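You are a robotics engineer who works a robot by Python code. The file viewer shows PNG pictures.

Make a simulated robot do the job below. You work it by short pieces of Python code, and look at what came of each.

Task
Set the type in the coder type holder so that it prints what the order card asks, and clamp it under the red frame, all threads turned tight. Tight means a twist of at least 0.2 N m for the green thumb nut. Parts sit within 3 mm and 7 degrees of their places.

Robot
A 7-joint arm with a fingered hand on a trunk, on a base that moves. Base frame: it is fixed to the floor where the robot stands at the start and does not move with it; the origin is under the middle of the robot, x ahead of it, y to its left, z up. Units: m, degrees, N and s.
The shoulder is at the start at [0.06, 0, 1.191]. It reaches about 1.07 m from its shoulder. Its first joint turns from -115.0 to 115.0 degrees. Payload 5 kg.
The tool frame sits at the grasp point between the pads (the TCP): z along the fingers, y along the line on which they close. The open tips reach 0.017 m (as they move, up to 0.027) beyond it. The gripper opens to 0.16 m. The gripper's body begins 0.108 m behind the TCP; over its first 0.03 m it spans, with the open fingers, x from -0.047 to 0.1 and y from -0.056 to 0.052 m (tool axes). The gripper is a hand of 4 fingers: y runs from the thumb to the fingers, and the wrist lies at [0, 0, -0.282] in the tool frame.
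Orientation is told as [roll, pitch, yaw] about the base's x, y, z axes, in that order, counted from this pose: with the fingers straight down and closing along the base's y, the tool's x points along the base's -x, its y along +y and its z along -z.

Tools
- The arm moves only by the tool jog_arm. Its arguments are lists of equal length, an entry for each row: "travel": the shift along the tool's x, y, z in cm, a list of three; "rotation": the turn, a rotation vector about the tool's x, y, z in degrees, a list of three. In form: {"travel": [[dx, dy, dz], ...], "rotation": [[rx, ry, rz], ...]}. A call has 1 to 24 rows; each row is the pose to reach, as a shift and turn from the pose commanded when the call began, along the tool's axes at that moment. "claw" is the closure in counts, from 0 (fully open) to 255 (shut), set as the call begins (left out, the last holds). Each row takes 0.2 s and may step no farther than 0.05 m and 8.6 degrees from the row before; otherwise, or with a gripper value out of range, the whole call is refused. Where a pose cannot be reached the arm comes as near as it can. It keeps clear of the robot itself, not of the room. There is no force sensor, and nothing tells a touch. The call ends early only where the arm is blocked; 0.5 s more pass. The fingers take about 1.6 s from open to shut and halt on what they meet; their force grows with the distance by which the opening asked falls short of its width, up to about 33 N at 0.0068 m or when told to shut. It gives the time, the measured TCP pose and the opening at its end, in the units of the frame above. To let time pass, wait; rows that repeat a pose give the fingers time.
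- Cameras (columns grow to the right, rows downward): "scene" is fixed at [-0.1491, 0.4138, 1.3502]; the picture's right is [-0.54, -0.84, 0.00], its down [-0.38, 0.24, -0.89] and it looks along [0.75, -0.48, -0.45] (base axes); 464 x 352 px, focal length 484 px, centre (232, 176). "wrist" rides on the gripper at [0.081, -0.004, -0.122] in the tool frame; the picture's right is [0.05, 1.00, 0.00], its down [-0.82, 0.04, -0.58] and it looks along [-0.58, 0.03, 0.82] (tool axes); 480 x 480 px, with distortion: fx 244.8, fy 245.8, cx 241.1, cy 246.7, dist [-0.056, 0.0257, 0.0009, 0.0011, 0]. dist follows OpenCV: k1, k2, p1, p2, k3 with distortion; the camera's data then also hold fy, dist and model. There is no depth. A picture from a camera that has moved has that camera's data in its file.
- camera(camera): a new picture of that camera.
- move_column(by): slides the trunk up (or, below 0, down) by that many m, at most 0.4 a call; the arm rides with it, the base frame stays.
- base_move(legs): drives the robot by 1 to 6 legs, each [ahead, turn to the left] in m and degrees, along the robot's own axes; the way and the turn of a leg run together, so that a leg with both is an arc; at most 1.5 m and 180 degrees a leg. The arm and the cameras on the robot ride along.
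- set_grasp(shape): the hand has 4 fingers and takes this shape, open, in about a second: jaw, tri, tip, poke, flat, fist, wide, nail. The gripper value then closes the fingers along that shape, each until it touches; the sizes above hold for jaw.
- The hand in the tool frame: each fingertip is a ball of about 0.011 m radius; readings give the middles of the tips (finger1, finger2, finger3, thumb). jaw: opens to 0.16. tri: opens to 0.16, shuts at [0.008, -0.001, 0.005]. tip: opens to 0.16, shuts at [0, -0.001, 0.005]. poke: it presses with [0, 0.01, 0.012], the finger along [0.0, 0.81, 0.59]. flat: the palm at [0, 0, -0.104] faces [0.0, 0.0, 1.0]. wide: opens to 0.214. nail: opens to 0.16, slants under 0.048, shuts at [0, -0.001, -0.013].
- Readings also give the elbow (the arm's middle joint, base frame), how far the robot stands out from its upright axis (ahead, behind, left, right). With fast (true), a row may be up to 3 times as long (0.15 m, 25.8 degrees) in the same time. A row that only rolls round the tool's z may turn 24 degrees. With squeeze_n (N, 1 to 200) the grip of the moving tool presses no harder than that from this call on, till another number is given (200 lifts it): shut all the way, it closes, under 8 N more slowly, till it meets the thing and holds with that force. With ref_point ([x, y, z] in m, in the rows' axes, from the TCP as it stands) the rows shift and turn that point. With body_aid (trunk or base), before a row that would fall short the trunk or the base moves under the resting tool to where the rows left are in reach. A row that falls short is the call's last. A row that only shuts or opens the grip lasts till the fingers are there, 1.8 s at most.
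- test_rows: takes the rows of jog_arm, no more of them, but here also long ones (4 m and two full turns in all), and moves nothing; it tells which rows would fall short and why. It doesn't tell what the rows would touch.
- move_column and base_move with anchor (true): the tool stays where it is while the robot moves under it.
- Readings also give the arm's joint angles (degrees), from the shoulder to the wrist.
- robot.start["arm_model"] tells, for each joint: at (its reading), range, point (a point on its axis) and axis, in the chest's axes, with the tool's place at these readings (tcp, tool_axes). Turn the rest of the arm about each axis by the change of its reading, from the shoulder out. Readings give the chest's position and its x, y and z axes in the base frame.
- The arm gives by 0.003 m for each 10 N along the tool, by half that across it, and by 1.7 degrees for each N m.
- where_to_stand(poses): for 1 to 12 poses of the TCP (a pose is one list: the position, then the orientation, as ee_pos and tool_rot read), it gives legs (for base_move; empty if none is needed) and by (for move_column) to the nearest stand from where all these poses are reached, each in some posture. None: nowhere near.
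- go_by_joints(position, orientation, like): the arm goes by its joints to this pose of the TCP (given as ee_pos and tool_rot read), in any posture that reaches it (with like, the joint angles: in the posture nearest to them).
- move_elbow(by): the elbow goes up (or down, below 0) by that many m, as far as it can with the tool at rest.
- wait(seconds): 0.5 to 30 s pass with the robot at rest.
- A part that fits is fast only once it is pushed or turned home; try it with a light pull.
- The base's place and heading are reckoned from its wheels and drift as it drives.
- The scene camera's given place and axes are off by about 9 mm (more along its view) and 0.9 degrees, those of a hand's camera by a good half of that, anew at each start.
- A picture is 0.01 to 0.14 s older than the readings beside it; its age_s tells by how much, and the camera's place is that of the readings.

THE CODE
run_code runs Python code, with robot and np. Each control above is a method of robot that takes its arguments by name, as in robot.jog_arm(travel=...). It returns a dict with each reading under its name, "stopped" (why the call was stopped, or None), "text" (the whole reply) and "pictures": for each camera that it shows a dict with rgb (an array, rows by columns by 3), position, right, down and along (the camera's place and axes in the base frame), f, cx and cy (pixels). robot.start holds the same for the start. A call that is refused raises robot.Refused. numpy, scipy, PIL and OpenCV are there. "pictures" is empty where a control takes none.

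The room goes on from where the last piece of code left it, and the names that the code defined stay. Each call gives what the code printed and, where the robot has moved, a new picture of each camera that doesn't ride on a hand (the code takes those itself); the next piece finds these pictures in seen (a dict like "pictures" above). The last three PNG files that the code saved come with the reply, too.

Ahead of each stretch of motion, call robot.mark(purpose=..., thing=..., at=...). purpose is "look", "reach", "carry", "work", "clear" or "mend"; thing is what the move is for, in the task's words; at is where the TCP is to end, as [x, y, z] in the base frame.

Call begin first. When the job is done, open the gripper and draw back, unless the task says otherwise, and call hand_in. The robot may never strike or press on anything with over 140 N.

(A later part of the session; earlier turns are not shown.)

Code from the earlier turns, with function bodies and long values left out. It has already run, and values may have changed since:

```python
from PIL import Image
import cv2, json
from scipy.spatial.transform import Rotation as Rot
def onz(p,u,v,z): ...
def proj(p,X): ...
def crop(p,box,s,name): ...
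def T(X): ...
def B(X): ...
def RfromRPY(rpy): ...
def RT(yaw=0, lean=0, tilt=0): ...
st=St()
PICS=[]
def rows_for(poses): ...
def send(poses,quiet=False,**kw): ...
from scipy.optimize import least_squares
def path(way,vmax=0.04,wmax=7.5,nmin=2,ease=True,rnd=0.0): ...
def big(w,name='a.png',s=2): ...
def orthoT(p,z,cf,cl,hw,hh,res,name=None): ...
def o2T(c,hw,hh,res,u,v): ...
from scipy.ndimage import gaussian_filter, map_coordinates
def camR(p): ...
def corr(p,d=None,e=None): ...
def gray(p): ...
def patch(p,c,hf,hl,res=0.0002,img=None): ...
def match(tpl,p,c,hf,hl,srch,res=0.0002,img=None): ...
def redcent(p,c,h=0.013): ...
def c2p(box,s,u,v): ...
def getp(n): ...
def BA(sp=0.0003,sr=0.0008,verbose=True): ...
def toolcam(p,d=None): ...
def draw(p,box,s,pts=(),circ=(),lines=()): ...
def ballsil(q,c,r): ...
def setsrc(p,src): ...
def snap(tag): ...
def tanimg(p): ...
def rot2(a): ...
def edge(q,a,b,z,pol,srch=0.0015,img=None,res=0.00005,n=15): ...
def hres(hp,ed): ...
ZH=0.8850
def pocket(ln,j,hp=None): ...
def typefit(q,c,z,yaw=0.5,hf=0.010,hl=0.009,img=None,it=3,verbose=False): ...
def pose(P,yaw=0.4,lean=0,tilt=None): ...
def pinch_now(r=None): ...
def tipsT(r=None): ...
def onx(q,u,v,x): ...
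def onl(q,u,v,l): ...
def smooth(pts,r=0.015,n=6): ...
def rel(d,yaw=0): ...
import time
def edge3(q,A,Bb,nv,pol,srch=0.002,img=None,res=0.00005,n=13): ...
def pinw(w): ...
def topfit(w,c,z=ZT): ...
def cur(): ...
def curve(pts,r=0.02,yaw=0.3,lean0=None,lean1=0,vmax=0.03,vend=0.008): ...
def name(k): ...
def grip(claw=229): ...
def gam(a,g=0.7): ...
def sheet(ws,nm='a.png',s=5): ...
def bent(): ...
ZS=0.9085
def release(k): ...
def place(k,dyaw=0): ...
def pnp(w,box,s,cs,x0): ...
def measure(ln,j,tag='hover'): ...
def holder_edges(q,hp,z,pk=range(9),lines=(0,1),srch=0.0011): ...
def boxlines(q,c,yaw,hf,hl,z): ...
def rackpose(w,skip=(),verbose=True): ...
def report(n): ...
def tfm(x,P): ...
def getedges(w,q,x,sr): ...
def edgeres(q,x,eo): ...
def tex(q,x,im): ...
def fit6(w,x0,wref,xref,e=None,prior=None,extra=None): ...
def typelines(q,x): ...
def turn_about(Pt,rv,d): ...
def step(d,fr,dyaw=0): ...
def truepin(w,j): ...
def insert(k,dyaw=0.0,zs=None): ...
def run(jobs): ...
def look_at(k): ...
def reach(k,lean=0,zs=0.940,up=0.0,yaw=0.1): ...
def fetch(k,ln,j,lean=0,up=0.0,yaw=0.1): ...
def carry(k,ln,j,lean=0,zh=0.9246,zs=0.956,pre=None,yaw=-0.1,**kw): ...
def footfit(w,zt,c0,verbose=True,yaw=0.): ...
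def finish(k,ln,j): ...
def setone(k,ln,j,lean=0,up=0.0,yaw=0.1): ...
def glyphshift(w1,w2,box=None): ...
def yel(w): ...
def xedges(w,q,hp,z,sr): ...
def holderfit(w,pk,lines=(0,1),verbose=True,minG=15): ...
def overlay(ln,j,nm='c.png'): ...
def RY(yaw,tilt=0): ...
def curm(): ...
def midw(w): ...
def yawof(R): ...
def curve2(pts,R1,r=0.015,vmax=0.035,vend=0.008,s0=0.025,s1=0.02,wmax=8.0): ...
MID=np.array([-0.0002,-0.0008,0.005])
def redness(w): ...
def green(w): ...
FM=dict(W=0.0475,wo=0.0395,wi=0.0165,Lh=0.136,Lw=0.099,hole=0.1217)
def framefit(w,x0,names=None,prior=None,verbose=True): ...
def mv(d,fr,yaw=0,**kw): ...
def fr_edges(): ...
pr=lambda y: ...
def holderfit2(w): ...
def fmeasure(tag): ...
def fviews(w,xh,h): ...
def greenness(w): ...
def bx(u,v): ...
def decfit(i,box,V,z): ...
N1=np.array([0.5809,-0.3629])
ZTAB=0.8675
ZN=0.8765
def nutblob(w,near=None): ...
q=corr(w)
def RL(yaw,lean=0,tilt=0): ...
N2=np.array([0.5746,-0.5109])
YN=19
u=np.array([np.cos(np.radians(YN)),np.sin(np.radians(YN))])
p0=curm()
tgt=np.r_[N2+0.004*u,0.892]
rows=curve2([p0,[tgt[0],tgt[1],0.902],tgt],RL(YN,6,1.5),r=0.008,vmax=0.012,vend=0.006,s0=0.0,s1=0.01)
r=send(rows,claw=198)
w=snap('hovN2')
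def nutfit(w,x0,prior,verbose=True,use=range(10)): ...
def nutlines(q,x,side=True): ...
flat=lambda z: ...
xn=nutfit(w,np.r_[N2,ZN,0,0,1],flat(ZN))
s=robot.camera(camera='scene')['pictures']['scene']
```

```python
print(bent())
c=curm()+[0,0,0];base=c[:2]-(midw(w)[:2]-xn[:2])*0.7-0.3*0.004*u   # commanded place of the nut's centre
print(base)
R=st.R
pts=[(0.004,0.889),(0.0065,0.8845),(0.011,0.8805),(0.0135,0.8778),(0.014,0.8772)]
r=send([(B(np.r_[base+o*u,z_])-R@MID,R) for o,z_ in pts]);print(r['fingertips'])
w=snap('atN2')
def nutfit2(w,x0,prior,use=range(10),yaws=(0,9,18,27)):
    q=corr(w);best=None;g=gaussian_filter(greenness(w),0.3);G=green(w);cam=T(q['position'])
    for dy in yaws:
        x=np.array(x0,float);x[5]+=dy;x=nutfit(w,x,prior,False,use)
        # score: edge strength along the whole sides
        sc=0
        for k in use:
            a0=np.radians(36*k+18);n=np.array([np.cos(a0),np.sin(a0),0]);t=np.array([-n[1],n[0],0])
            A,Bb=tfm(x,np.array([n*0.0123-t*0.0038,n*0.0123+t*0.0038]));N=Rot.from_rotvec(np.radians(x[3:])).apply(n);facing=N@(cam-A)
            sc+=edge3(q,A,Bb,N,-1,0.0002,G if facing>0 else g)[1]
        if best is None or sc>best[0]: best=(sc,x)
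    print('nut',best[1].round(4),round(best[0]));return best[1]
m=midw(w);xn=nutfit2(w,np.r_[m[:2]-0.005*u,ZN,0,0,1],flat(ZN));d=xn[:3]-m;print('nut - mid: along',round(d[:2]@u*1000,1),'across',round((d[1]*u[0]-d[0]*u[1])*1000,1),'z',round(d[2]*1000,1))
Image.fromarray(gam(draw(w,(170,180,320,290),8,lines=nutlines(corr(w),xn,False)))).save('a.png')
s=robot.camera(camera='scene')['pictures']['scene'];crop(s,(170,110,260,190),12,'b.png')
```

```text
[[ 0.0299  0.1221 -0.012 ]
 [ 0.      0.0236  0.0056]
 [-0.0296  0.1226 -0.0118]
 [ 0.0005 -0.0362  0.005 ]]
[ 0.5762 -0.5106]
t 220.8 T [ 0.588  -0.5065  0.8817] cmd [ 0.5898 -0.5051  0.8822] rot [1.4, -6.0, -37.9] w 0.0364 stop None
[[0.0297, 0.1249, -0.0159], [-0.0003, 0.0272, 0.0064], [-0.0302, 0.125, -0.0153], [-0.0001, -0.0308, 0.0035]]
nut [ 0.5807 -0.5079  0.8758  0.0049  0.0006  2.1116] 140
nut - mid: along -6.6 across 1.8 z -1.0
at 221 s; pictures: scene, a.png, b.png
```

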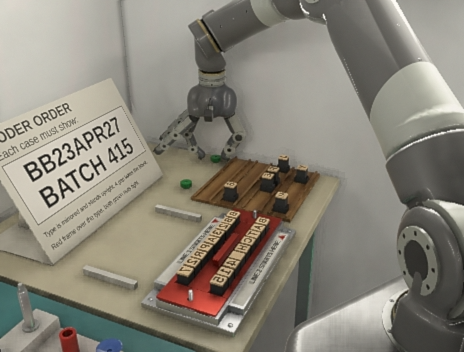

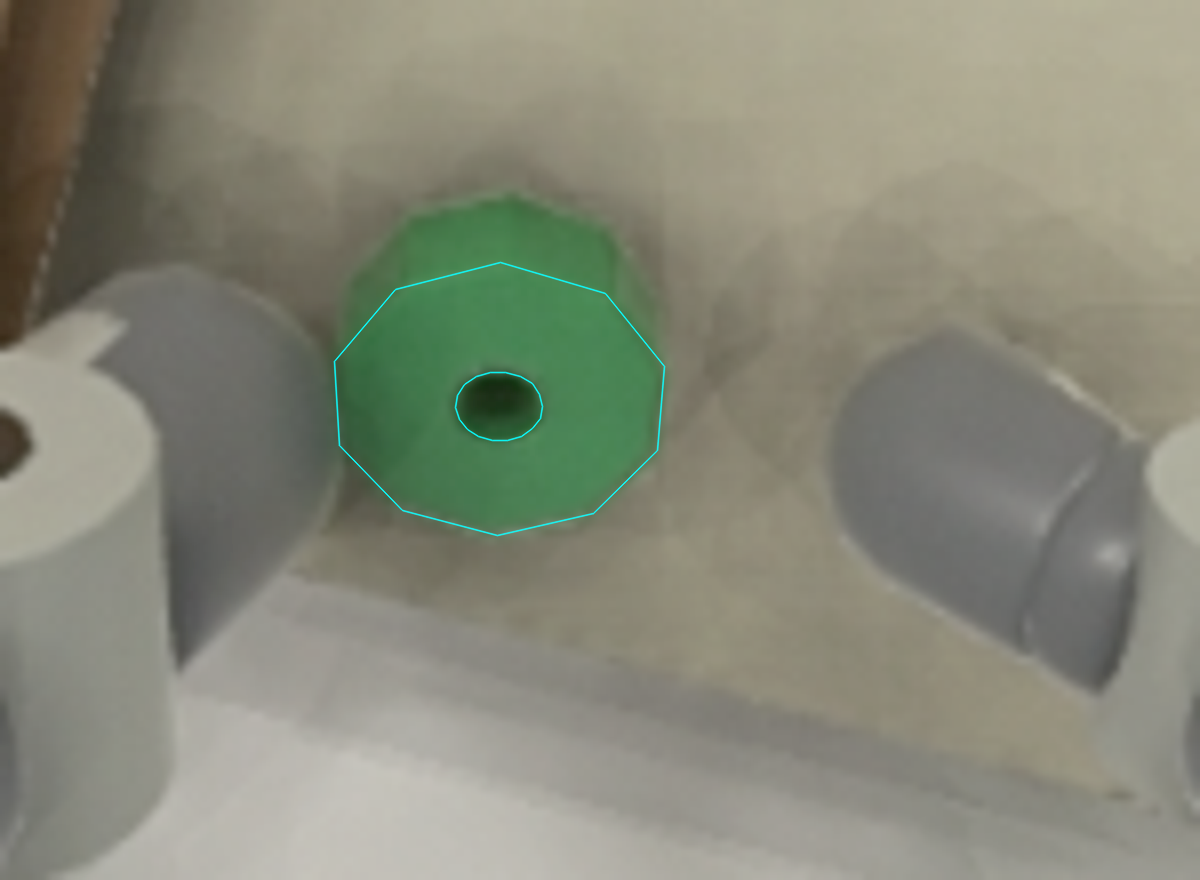

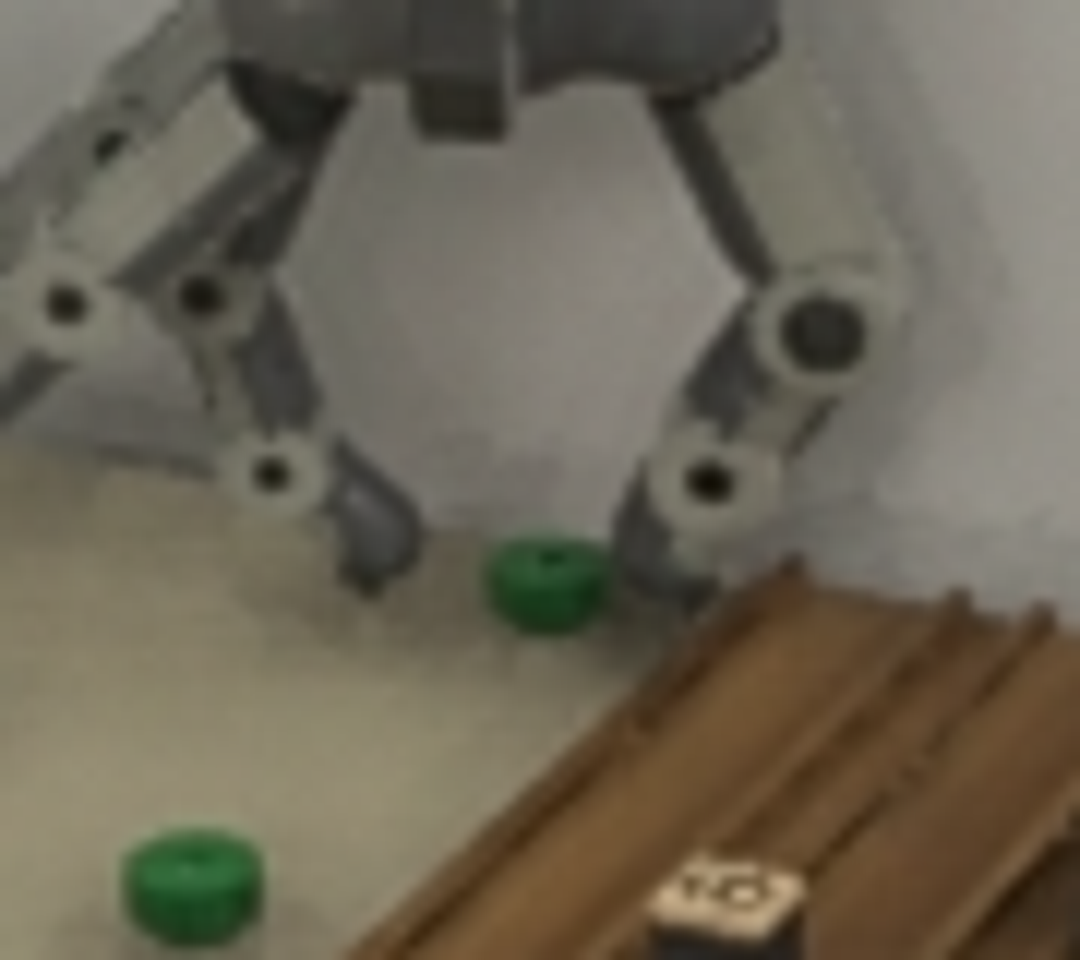

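```python
import inspect
w=snap('pre2'); big(w,'a.png',2)
print(curm(),u,xn,N1,N2,ZN,ZS,ZH)
```

```text
[ 0.5894 -0.506   0.8772] [0.9455 0.3256] [ 0.5807 -0.5079  0.8758  0.0049  0.0006  2.1116] [ 0.5809 -0.3629] [ 0.5746 -0.5109] 0.8765 0.9085 0.885
at 221 s; pictures: a.png
```

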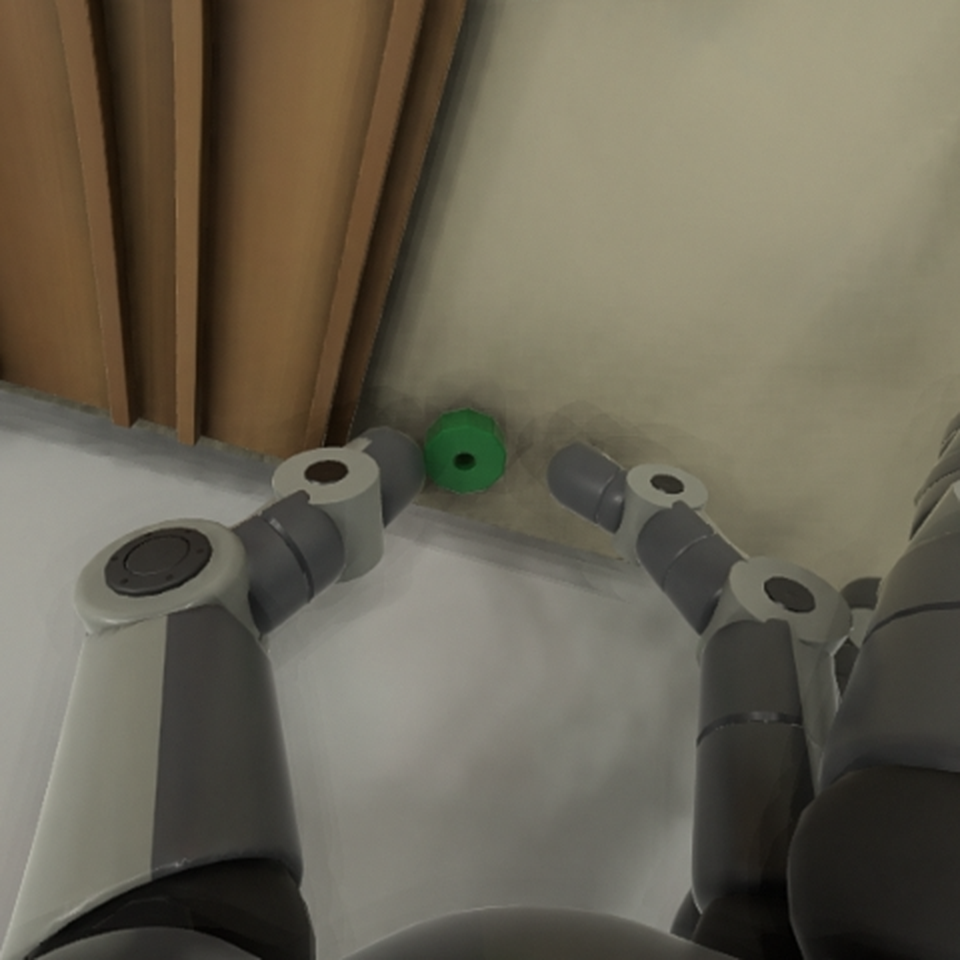

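```python
v=np.array([-u[1],u[0]])
d=v*0.001
mv([d[0],d[1],0],[1])
r=send([(st.p,st.R)]*2,claw=255,squeeze_n=6)
print(r['gripper_width'],r['fingertips'])
w=snap('n2close'); print(nutblob(w))
m=midw(w)
xn=nutfit2(w,[m[0],m[1],0.8765,0,0,2],flat(0.8765))
print(m,xn[:3]-m)
Image.fromarray(gam(draw(w,(160,160,340,300),5,lines=nutlines(corr(w),xn,False)))).save('a.png')
```

```text
t 221.4 T [ 0.5885 -0.5042  0.8814] cmd [ 0.5895 -0.5041  0.8822] rot [1.4, -6.0, -37.9] w 0.0364 stop None
t 223.1 T [ 0.5884 -0.5041  0.8814] cmd [ 0.5895 -0.5041  0.8822] rot [1.4, -6.0, -37.9] w 0.0207 stop None
0.0207 [[0.0305, 0.1079, -0.0023], [-0.0005, 0.0188, 0.0057], [-0.0305, 0.1074, -0.0025], [0.0001, -0.0229, 0.0044]]
[(np.float64(241.7), np.float64(227.4), 1217, array([ 0.5866, -0.503 ,  0.873 ]))]
nut [ 0.5871 -0.5048  0.8763  0.0049  0.001  31.1837] 76
[ 0.588  -0.505   0.8764] [-0.0009  0.0003 -0.0001]
at 223 s; pictures: scene, a.png
```

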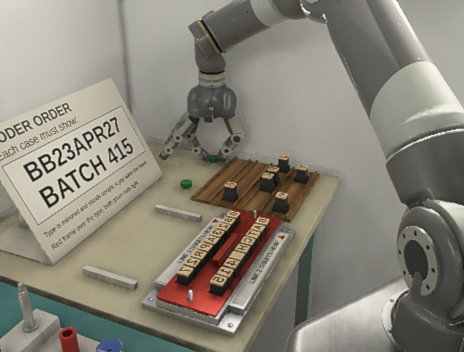

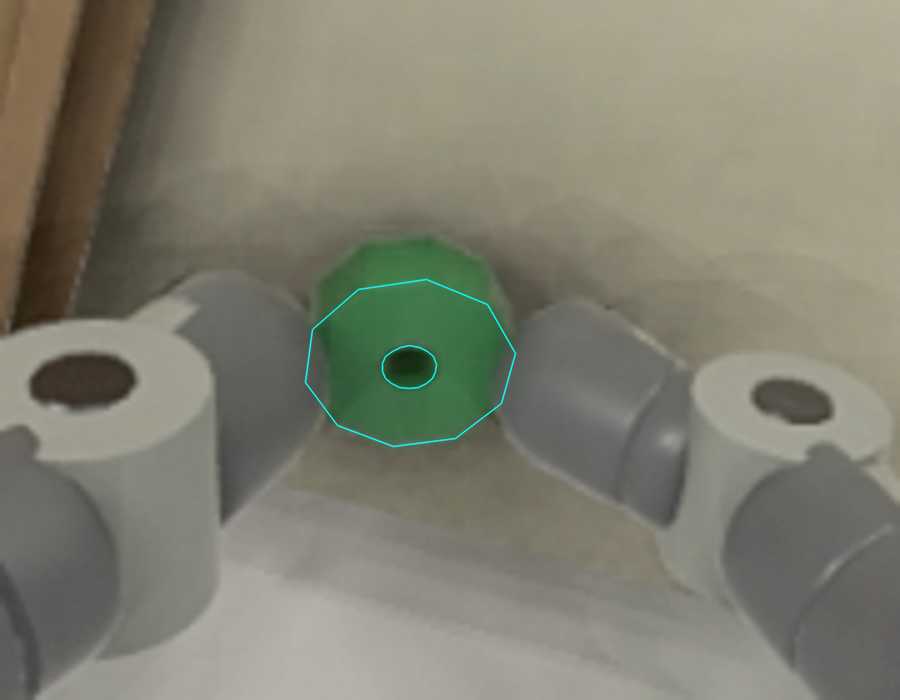

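```python
robot.mark(purpose='carry',thing='green thumb nut',at=B([0.3824,-0.2672,0.919]).tolist())
mv([0,0,0.012],[0.2,0.55,1])
print(st.last['gripper_width'],st.last['fingertips'])
w=snap('n2lift'); print(nutblob(w))
m=midw(w)
free=lambda y:np.r_[y[3:5]/15.,(y[2]-m[2])/0.01]
xn=nutfit2(w,[m[0],m[1],m[2],0,0,2],free)
print(m,xn[:3]-m)
Image.fromarray(gam(draw(w,(160,160,340,300),5,lines=nutlines(corr(w),xn,False)))).save('a.png')
```

```text
t 224.0 T [ 0.5892 -0.5057  0.8942] cmd [ 0.5895 -0.5041  0.8942] rot [1.4, -6.0, -37.9] w 0.0204 stop None
0.0204 [[0.0301, 0.0962, 0.0038], [-0.0005, 0.0188, 0.0057], [-0.0299, 0.0943, 0.004], [0.0001, -0.0229, 0.0044]]
[(np.float64(241.6), np.float64(227.1), 1238, array([ 0.591 , -0.5131,  0.873 ]))]
nut [ 0.5914 -0.5141  0.8784 -3.8015  3.8742 -0.8199] 48
[ 0.5888 -0.5066  0.8892] [ 0.0027 -0.0075 -0.0109]
at 224 s; pictures: scene, a.png
```

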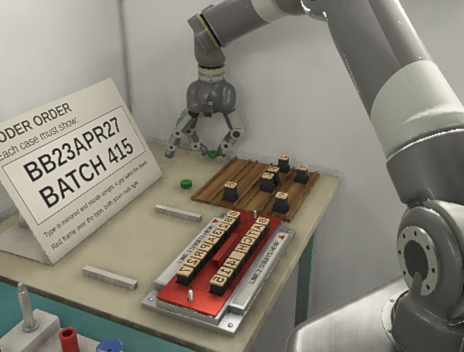

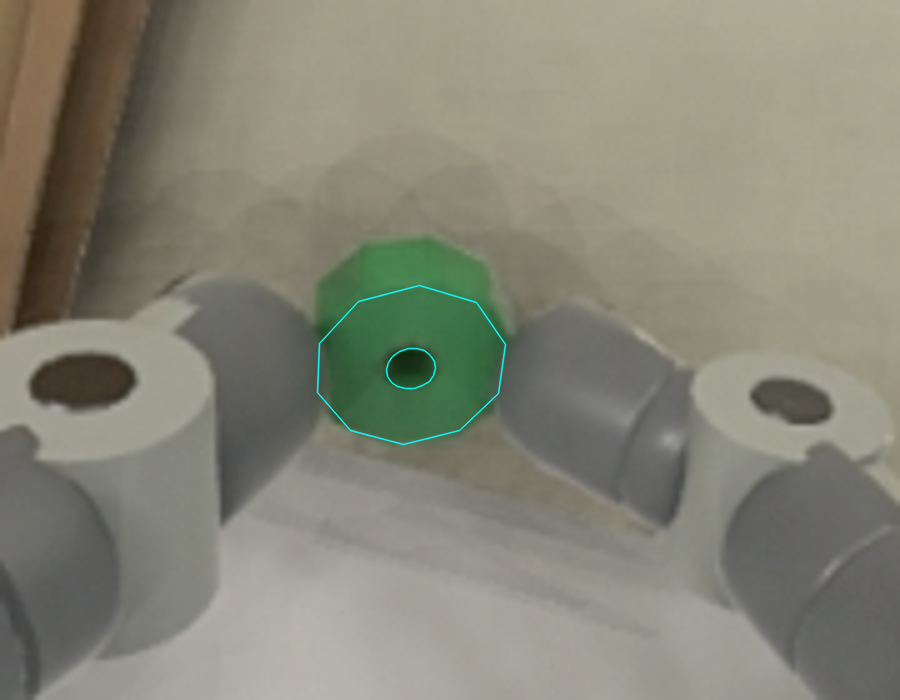

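```python
wc=[p for p in PICS if p['tag']=='n2close'][-1]
Rw=RfromRPY(wc['rpy'])
NT=Rw.T@(B([0.5871,-0.5048,0.8763])-wc['ee'])   # nut top centre in the tool frame
print(NT, NT-MID)
SR=np.array([0.3824,-0.2672]);SL=np.array([0.3806,-0.0245]);ZST=0.9054
R1=RL(22,6,1.5)
off=T(R1@(NT-MID))
tgt=np.r_[SR,ZST+0.009+0.010]-off
c=curm()
P=curve2([c,np.r_[c[:2],0.955],np.r_[tgt[:2],0.955],tgt],R1,r=0.025,vmax=0.03,vend=0.006)
print(len(P),tgt)
tr,ro=rows_for(P);t=robot.test_rows(travel=tr,rotation=ro);print(t['text'])
for p,R in P: print(T(p+R@MID).round(4))
```

```text
[ 0.0003 -0.0016  0.0051] [ 0.0005 -0.0008  0.0001]
17 [ 0.3833 -0.2674  0.9245]
every row is in reach
fingertips at the last pose, as now bent (base frame): [[0.497, 0.083, 0.924], [0.478, 0.003, 0.923], [0.545, 0.047, 0.931], [0.454, -0.032, 0.924]]
[ 0.5891 -0.505   0.897 ]
[ 0.5891 -0.505   0.9091]
[ 0.5891 -0.505   0.9278]
[ 0.5814 -0.4962  0.9524]
[ 0.562  -0.4738  0.955 ]
[ 0.5424 -0.4511  0.955 ]
[ 0.5228 -0.4284  0.955 ]
[ 0.5031 -0.4057  0.955 ]
[ 0.4835 -0.383   0.955 ]
[ 0.4638 -0.3604  0.955 ]
[ 0.4442 -0.3377  0.955 ]
[ 0.4246 -0.315   0.955 ]
[ 0.4049 -0.2923  0.955 ]
[ 0.3875 -0.2723  0.9511]
[ 0.3833 -0.2674  0.9377]
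[ 0.3833 -0.2674  0.9286]
[ 0.3833 -0.2674  0.9245]
at 224 s; pictures: scene
```

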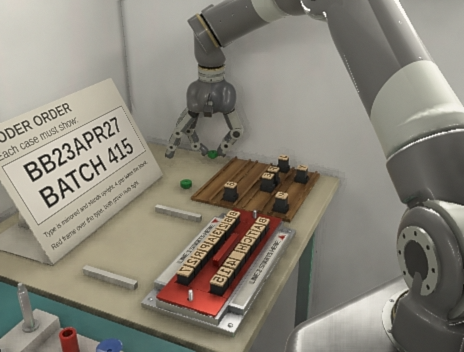

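```python
send(P)
print(st.last['gripper_width'],st.last['joint angles'])
w=snap('n2hover'); print(nutblob(w))
def studlines(q,S,z0=0.891,z1=0.9054):
    b=np.radians(np.arange(0,361,20));return [proj(q,B(np.c_[S[0]+0.003*np.cos(b),S[1]+0.003*np.sin(b),0*b+z])) for z in (z0,z1)]
big(w,'a.png',2)
Image.fromarray(gam(draw(w,(170,130,330,290),6,lines=studlines(corr(w),SR)))).save('b.png')
```

```text
t 227.7 T [ 0.3835 -0.2672  0.9288] cmd [ 0.3837 -0.2665  0.9295] rot [1.6, -6.0, -34.7] w 0.0204 stop None
0.0204 [26.3, 3.5, 26.5, 129.3, -18.2, 48.7, -64.1]
[(np.float64(241.6), np.float64(227.9), 1257, array([ 0.3978, -0.2982,  0.873 ]))]
at 228 s; pictures: scene, a.png, b.png
```

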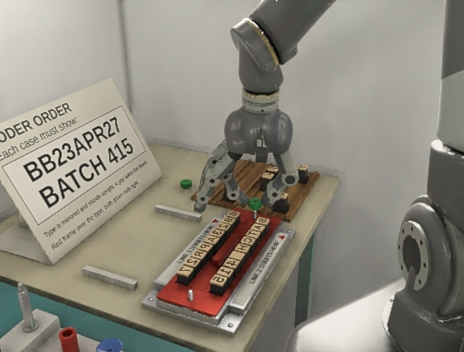

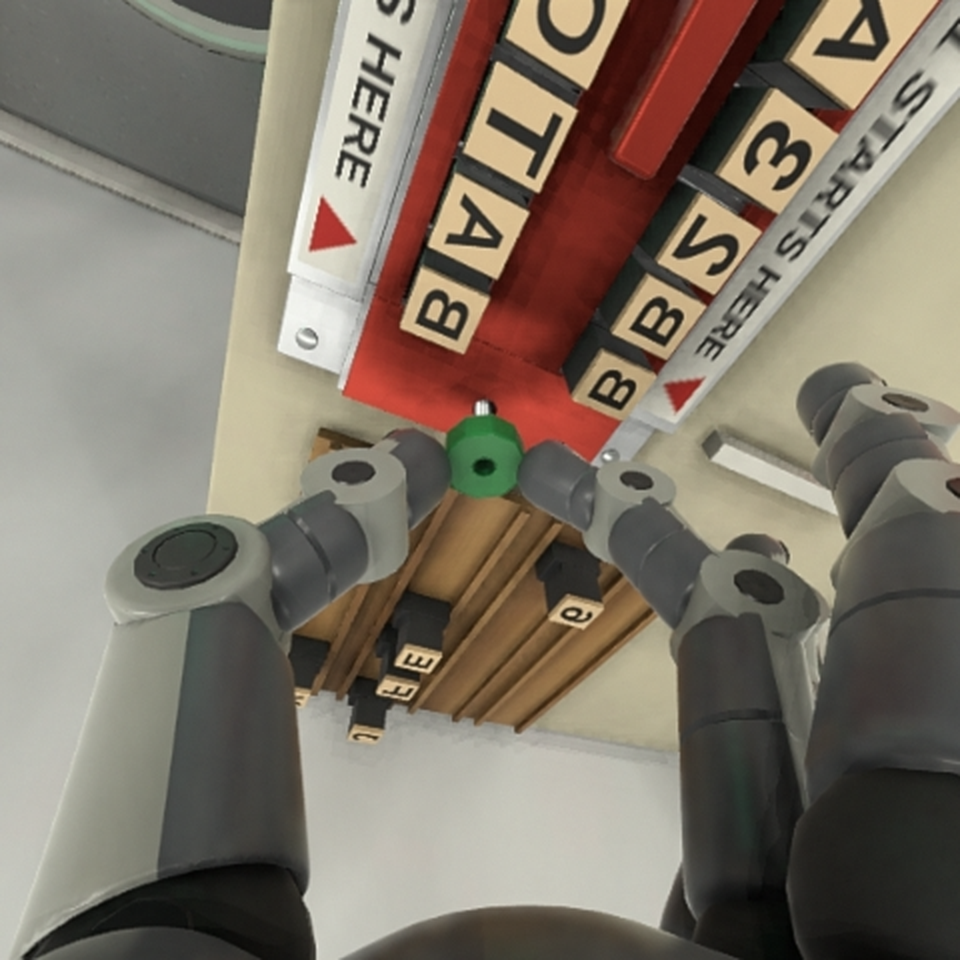

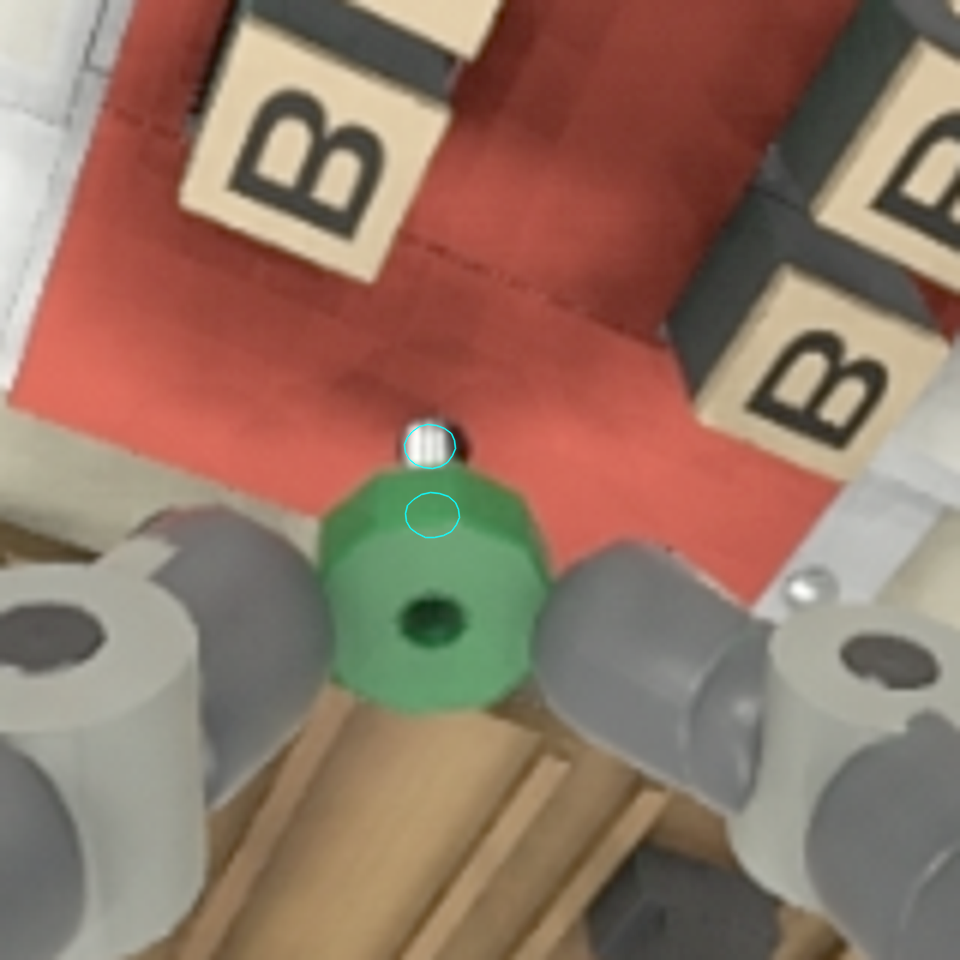

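```python
print(FM)
w=PICS[-1];q=corr(w)
def typeedges(w,S,sgn,z=ZS,verbose=True):
    """edges of the two end types next to stud S; sgn=+1 for the right stud (types lie toward +l)"""
    q=corr(w);im=w['rgb'][...,0].astype(np.float32)*0+w['rgb'][...,1];out={}
    for s in (-1,1):
        fc=S[0]+s*0.0278
        for k in (0,1):
            lc=S[1]+sgn*(0.0351+0.0219*k)
            e=[]
            for d in (-1,1):
                a,g=edge3(q,[fc+d*0.0098,lc-0.006,z],[fc+d*0.0098,lc+0.006,z],[d,0,0],-1,0.003,im);e.append((round((0.0098+a)*d*1000,2),round(g)))
            for d in (-1,1):
                a,g=edge3(q,[fc-0.006,lc+d*0.0098,z],[fc+0.006,lc+d*0.0098,z],[0,d,0],-1,0.002,im);e.append((round((0.0098+a)*d*1000,2),round(g)))
            out[s,k]=e
            if verbose: print(s,k,e,'centre',round((e[0][0]+e[1][0])/2,2),round((e[2][0]+e[3][0])/2,2))
    return out
typeedges(w,SR,1)
print('nut',T(w['ee']+RfromRPY(w['rpy'])@NT),'cmd',T(st.p+st.R@NT))
a=orthoT(q,0.891,SR[0],SR[1]+0.01,0.05,0.04,0.0001)
wr=PICS[114];b=orthoT(corr(wr),0.891,SR[0],SR[1]+0.01,0.05,0.04,0.0001)
for im in (a,b):
    cv2.drawMarker(im,(600,400),(0,255,255),cv2.MARKER_CROSS,60,1)
Image.fromarray(a).save('a.png');Image.fromarray(b).save('b.png')
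typeedges(wr,SR,1);
```

```text
{'W': 0.0475, 'wo': 0.0391, 'wi': 0.0165, 'Lh': 0.136, 'Lw': 0.099, 'hole': 0.1217, 'd': 0.0022}
-1 0 [(np.float64(-9.75), 156), (np.float64(10.0), 152), (np.float64(-11.65), 168), (np.float64(10.45), 9)] centre 0.12 -0.6
-1 1 [(np.float64(-10.05), 173), (np.float64(9.65), 209), (np.float64(-10.5), 194), (np.float64(10.25), 28)] centre -0.2 -0.12
1 0 [(np.float64(-10.35), 78), (np.float64(10.35), 10), (np.float64(-11.2), 79), (np.float64(10.9), 8)] centre 0.0 -0.15
1 1 [(np.float64(-11.3), 86), (np.float64(9.4), 100), (np.float64(-9.9), 153), (np.float64(7.8), 164)] centre -0.95 -1.05
nut [ 0.3822 -0.2679  0.9237] cmd [ 0.3824 -0.2672  0.9244]
-1 0 [(np.float64(-10.05), 123), (np.float64(10.75), 129), (np.float64(-11.15), 163), (np.float64(8.35), 72)] centre 0.35 -1.4
-1 1 [(np.float64(-10.5), 120), (np.float64(10.25), 118), (np.float64(-9.8), 201), (np.float64(7.85), 125)] centre -0.12 -0.98
1 0 [(np.float64(-6.85), 1), (np.float64(6.85), 1), (np.float64(-10.4), 0), (np.float64(8.8), 1)] centre 0.0 -0.8
1 1 [(np.float64(-12.8), -1), (np.float64(11.8), 12), (np.float64(-9.95), 0), (np.float64(8.15), 63)] centre -0.5 -0.9
at 228 s; pictures: a.png, b.png
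```

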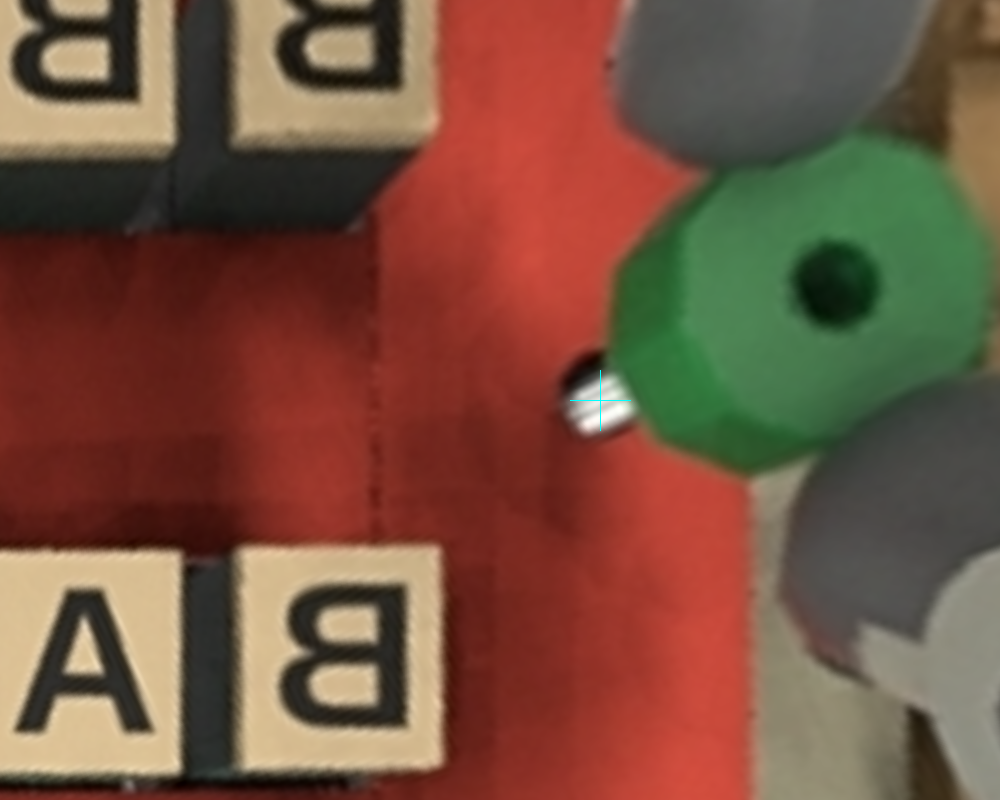

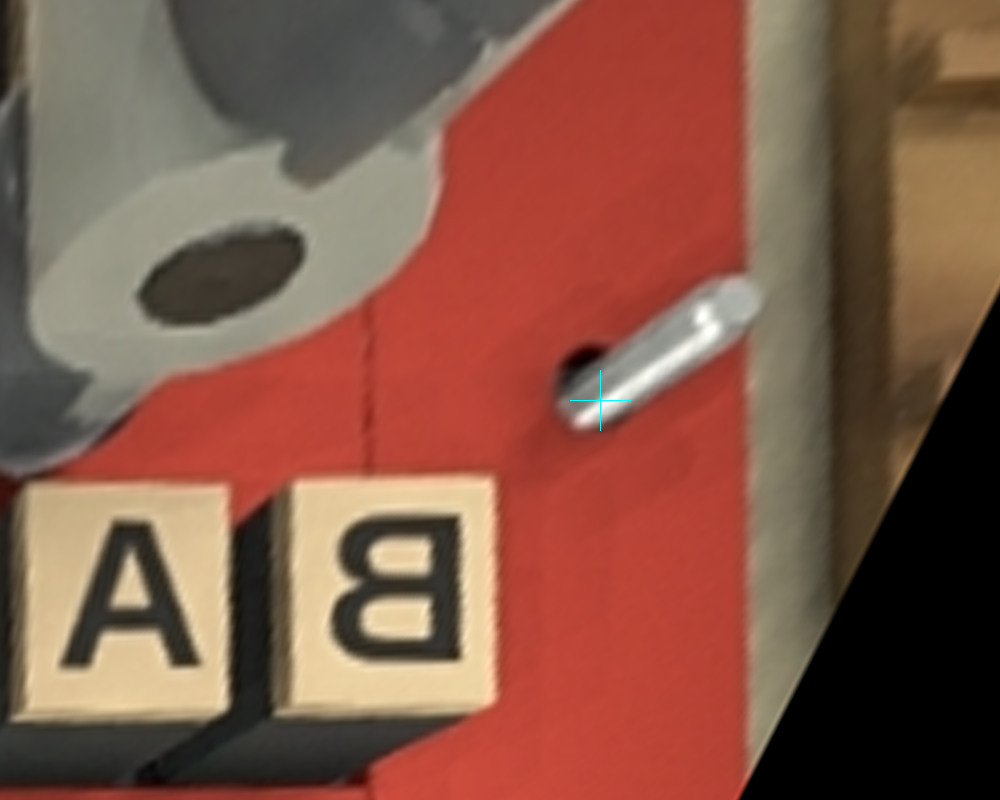

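```python
mv([0,0.0003,-0.0135],[0.3,0.55,0.72,0.87,1])
print(st.last['gripper_width'],st.last['fingertips'])
w=snap('n2on'); print(nutblob(w))
print('nut',T(w['ee']+RfromRPY(w['rpy'])@NT),'cmd',T(st.p+st.R@NT))
Image.fromarray(gam(draw(w,(170,150,330,310),6))).save('b.png')
```

```text
t 229.0 T [ 0.3826 -0.2657  0.9139] cmd [ 0.3837 -0.2662  0.916 ] rot [1.7, -6.0, -34.7] w 0.0204 stop None
0.0204 [[0.0302, 0.0953, 0.0046], [-0.0005, 0.0188, 0.0057], [-0.0299, 0.0943, 0.004], [0.0001, -0.0229, 0.0044]]
[(np.float64(241.5), np.float64(228.7), 1223, array([ 0.3921, -0.2874,  0.873 ]))]
nut [ 0.3813 -0.2664  0.9088] cmd [ 0.3824 -0.2669  0.9109]
at 229 s; pictures: scene, b.png
```

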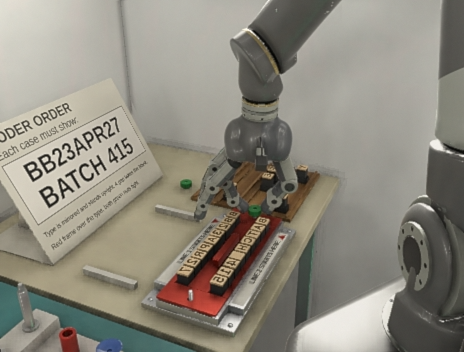

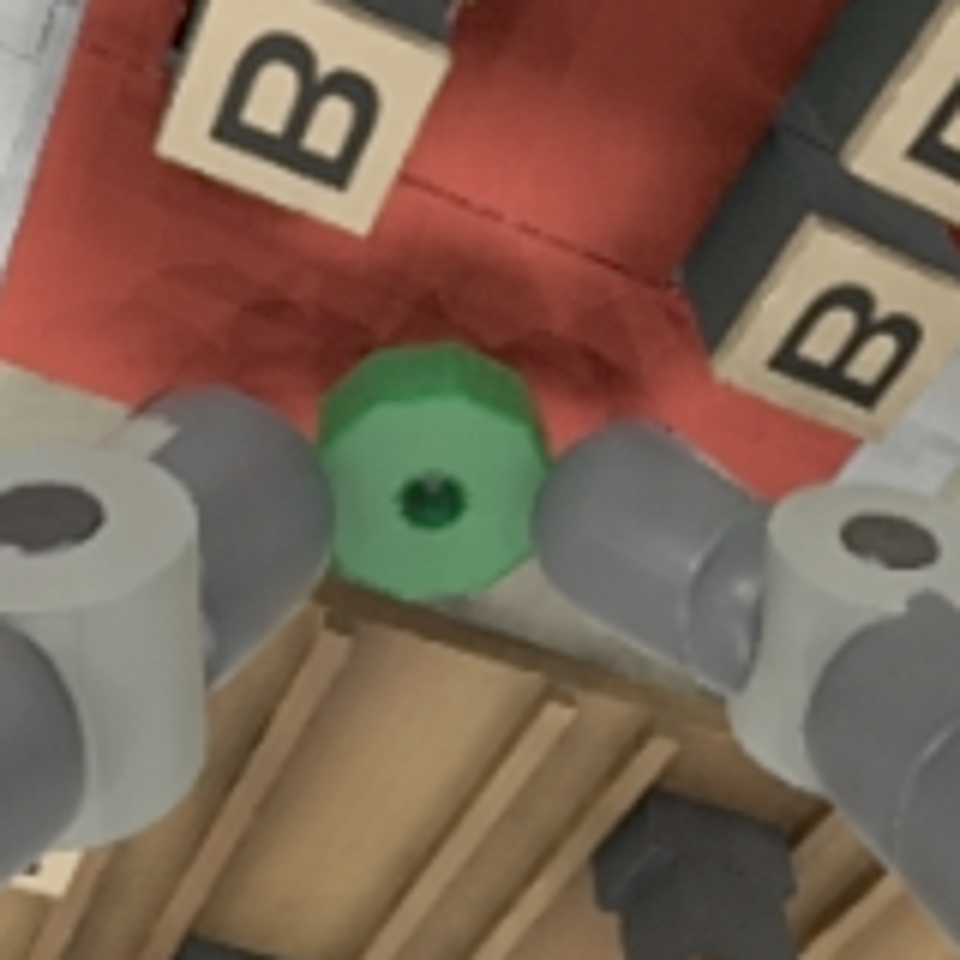

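```python
mv([0.0003,-0.0002,-0.004],[0.4,0.75,1])
print(st.last['gripper_width'],st.last['fingertips'])
w=snap('n2on2'); print(nutblob(w))
print('nut',T(w['ee']+RfromRPY(w['rpy'])@NT),'cmd',T(st.p+st.R@NT))
Image.fromarray(gam(draw(w,(170,150,330,310),6))).save('b.png')
```

```text
t 229.8 T [ 0.3834 -0.2664  0.9142] cmd [ 0.384  -0.2664  0.912 ] rot [1.7, -6.0, -34.7] w 0.0204 stop None
0.0204 [[0.0302, 0.0953, 0.0046], [-0.0005, 0.0188, 0.0057], [-0.0299, 0.0943, 0.004], [0.0001, -0.0229, 0.0044]]
[(np.float64(241.5), np.float64(228.8), 1242, array([ 0.3931, -0.2885,  0.873 ]))]
nut [ 0.3821 -0.2672  0.9091] cmd [ 0.3827 -0.2671  0.9069]
at 230 s; pictures: scene, b.png
```

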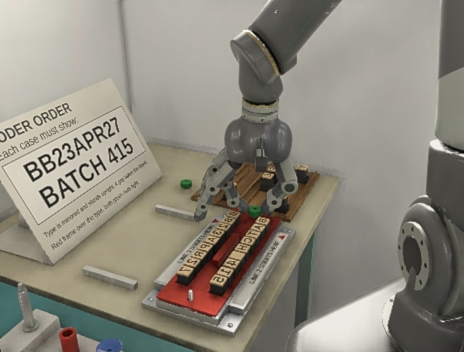

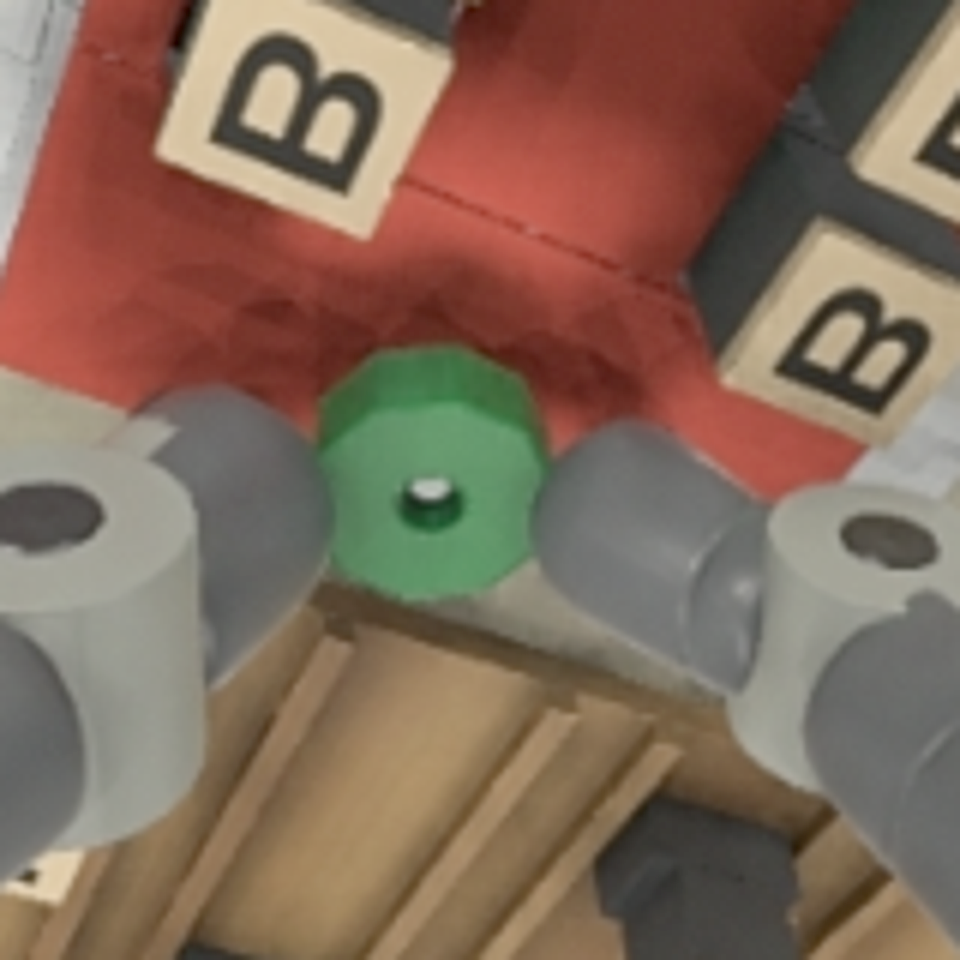

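```python
def patch(q,c,h,res=0.0002,hl=None):
    im=orthoT(q,c[2],c[0],c[1],h if hl is None else hl,h,res).astype(np.float32)[...,1];return im
def mkref(w,cs):
    q=corr(w);R=[]
    for c,h in cs:
        c=np.array(c);uv=proj(q,B(np.array([c+[a*h,b*h,0] for a in(-1,1) for b in(-1,1)])))
        if uv.min()>2 and uv.max()<477: R.append((c,h,patch(q,c,h)))
    return R
def locate(w,REF,verbose=True,sr=0.004,rs=0.15):
    w.pop('e',None);e=np.zeros(6);res=0.0002
    for it in range(2):
        q=corr(w,e=e);O=[]
        for c,h,t in REF:
            uv=proj(q,B(np.array([c+[a*h,b*h,0] for a in(-1,1) for b in(-1,1)])))
            if uv.min()<2 or uv.max()>477: continue
            im=patch(q,c,h+sr);M=cv2.matchTemplate(im,t,cv2.TM_CCOEFF_NORMED);i,j=np.unravel_index(M.argmax(),M.shape)
            if M.max()<0.85 or min(i,j)<1 or i>M.shape[0]-2 or j>M.shape[1]-2: continue
            di=0.5*(M[i-1,j]-M[i+1,j])/(M[i-1,j]-2*M[i,j]+M[i+1,j]);dj=0.5*(M[i,j-1]-M[i,j+1])/(M[i,j-1]-2*M[i,j]+M[i,j+1])
            n=(M.shape[0]-1)/2;d=np.array([-(i+di-n)*res,-(j+dj-n)*res,0]);O.append((c,proj(q,B(c+d))[0]))
        if len(O)<3: print('too few',len(O));return None
        X=B(np.array([o[0] for o in O]));U=np.array([o[1] for o in O])
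        f=lambda y:np.r_[(proj(corr(w,e=y),X)-U).ravel()/0.25,y[:3]/0.003,y[3:]/np.radians(rs)]
        s=least_squares(f,e,loss='soft_l1',x_scale=[1e-3]*3+[3e-3]*3);e=s.x
    w['e']=e;q=corr(w);q0=corr(w,e=np.zeros(6));Re=Rot.from_rotvec(e[3:])
    w['eeT']=q['position']+Re.apply(w['ee']-q0['position']);w['RT']=Re.as_matrix()@RfromRPY(w['rpy'])
    if verbose: print(w['tag'],len(O),'rms px %.2f'%(np.sqrt(np.mean(s.fun[:-6]**2))*.25),'true MID',T(w['eeT']+w['RT']@MID).round(4),'cmd',T(w['cp']+w['cR']@MID).round(4),'drot',np.degrees(e[3:]).round(2))
    return e
wh=PICS[125]
cs=[([SR[0]+s*0.0278,SR[1]+0.0351+0.0219*k,ZS],0.008) for s in(-1,1) for k in range(5)]+[([SR[0]+s*0.0625,SR[1]+0.033+0.018*k,ZH],0.008) for s in(-1,1) for k in range(6)]
REFR=mkref(wh,cs);print(len(REFR))
for p in PICS[125:]:
    locate(p,REFR);print('   nut',T(p['eeT']+p['RT']@NT).round(4))
Image.fromarray(np.hstack([r[2] for r in REFR]).clip(0,255).astype(np.uint8)).save('a.png')
```

```text
15
n2hover 15 rms px 0.00 true MID [ 0.3831 -0.2681  0.9238] cmd [ 0.3833 -0.2674  0.9245] drot [ 0.  0. -0.]
   nut [ 0.3822 -0.2679  0.9237]
n2on 15 rms px 0.03 true MID [ 0.3833 -0.2676  0.9099] cmd [ 0.3833 -0.2671  0.911 ] drot [-0.06  0.03 -0.02]
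   nut [ 0.3823 -0.2674  0.9098]
n2on2 15 rms px 0.03 true MID [ 0.3833 -0.2682  0.9081] cmd [ 0.3836 -0.2673  0.907 ] drot [-0.06 -0.01 -0.02]
   nut [ 0.3824 -0.268   0.908 ]
at 230 s; pictures: a.png
```

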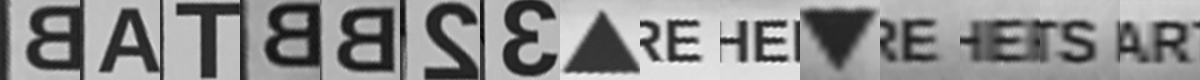

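```python
robot.mark(purpose='work',thing='green thumb nut',at=st.p.tolist())
def twist(deg,dz=0,step=8.0,P=None,**kw):
    Pt=T(st.p+st.R@NT) if P is None else P
    n=int(np.ceil(abs(deg)/step))
    return send([turn_about(Pt,[0,0,deg*(i+1)/n],[0,0,dz*(i+1)/n]) for i in range(n)],**kw)
twist(-34,0,step=7,squeeze_n=10)
print(st.last['gripper_width'],st.last['fingertips'],st.last['joint angles'])
w=snap('n2t1'); locate(w,REFR);print('   nut',T(w['eeT']+w['RT']@NT).round(4))
Image.fromarray(gam(draw(w,(170,150,330,310),6))).save('b.png');big(w,'a.png',2)
```

```text
t 231.1 T [ 0.3833 -0.267   0.9142] cmd [ 0.3842 -0.2672  0.912 ] rot [1.6, -6.2, -68.9] w 0.0199 stop None
0.0199 [[0.0299, 0.0948, 0.0042], [-0.0005, 0.0188, 0.0057], [-0.0302, 0.0945, 0.0039], [0.0001, -0.0229, 0.0044]] [20.2, 6.8, 23.1, 128.4, -24.9, 49.4, -22.9]
n2t1 12 rms px 0.11 true MID [ 0.3832 -0.2687  0.908 ] cmd [ 0.3834 -0.2678  0.907 ] drot [-0.18  0.06  0.06]
   nut [ 0.3826 -0.268   0.9079]
at 231 s; pictures: scene, b.png, a.png
```

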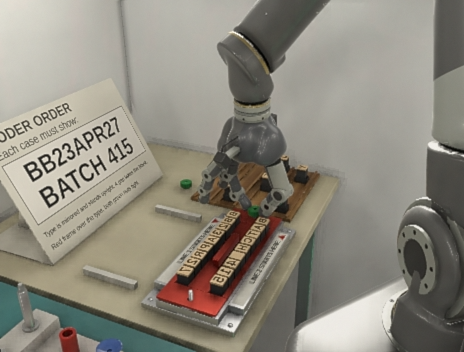

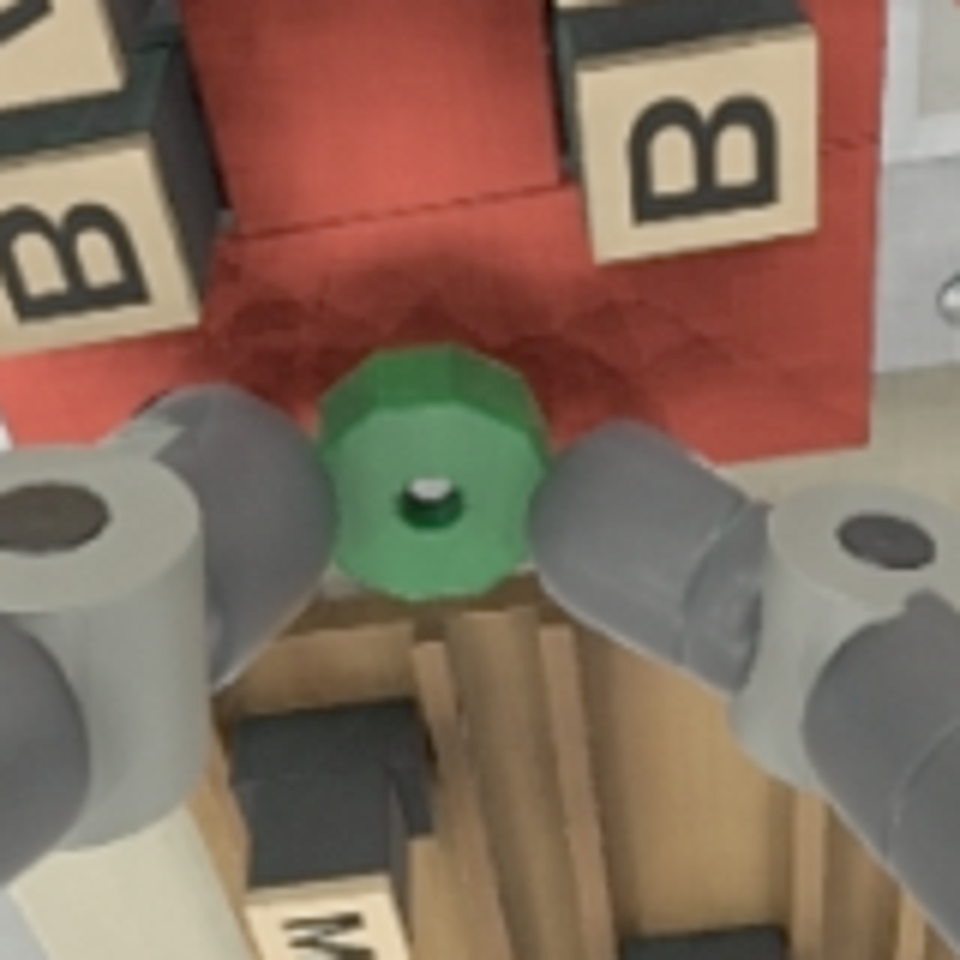

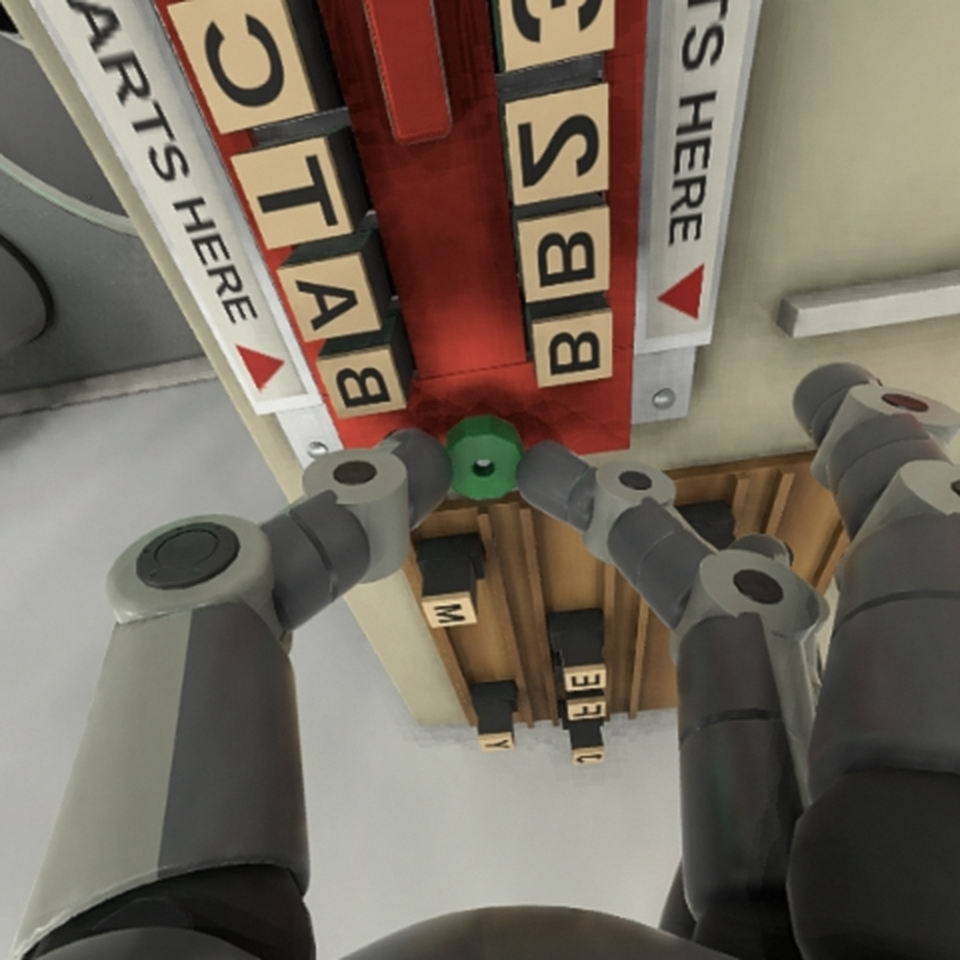

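```python
ims=[]
for p in PICS[126:]:
    a=p['rgb'].astype(np.float32)
    box=(231,222,253,244)
    ims.append(np.array(Image.fromarray(p['rgb']).crop(box).resize((22*14,22*14),Image.BICUBIC)))
    r=a[226:240,236:248,0];g=a[226:240,236:248,1]
    print(p['tag'],'red col',r[:,4:8].mean(1).round(0),'\n   green',g[:,4:8].mean(1).round(0))
    print('   nut z %.5f'%T(p['eeT']+p['RT']@NT)[2])
Image.fromarray(gam(np.hstack(ims))).save('a.png')
```

```text
n2on red col [68. 68. 53. 44. 30. 22. 12.  9.  9. 14. 12. 14. 47. 64.] 
   green [116. 114.  94.  75.  52.  40.  30.  30.  36.  46.  49.  57.  94. 112.]
   nut z 0.90978
n2on2 red col [ 70.  71.  69.  81. 141. 156. 141.  41.  10.  17.  17.  15.  35.  65.] 
   green [125. 124. 116. 115. 160. 166. 149.  55.  32.  48.  55.  60.  86. 120.]
   nut z 0.90798
n2t1 red col [ 65.  65.  66.  78. 126. 130. 114.  33.  10.  13.  10.   8.  42.  65.] 
   green [111. 110. 106. 108. 142. 138. 122.  45.  28.  38.  40.  48.  90. 118.]
   nut z 0.90790
at 231 s; pictures: a.png
```

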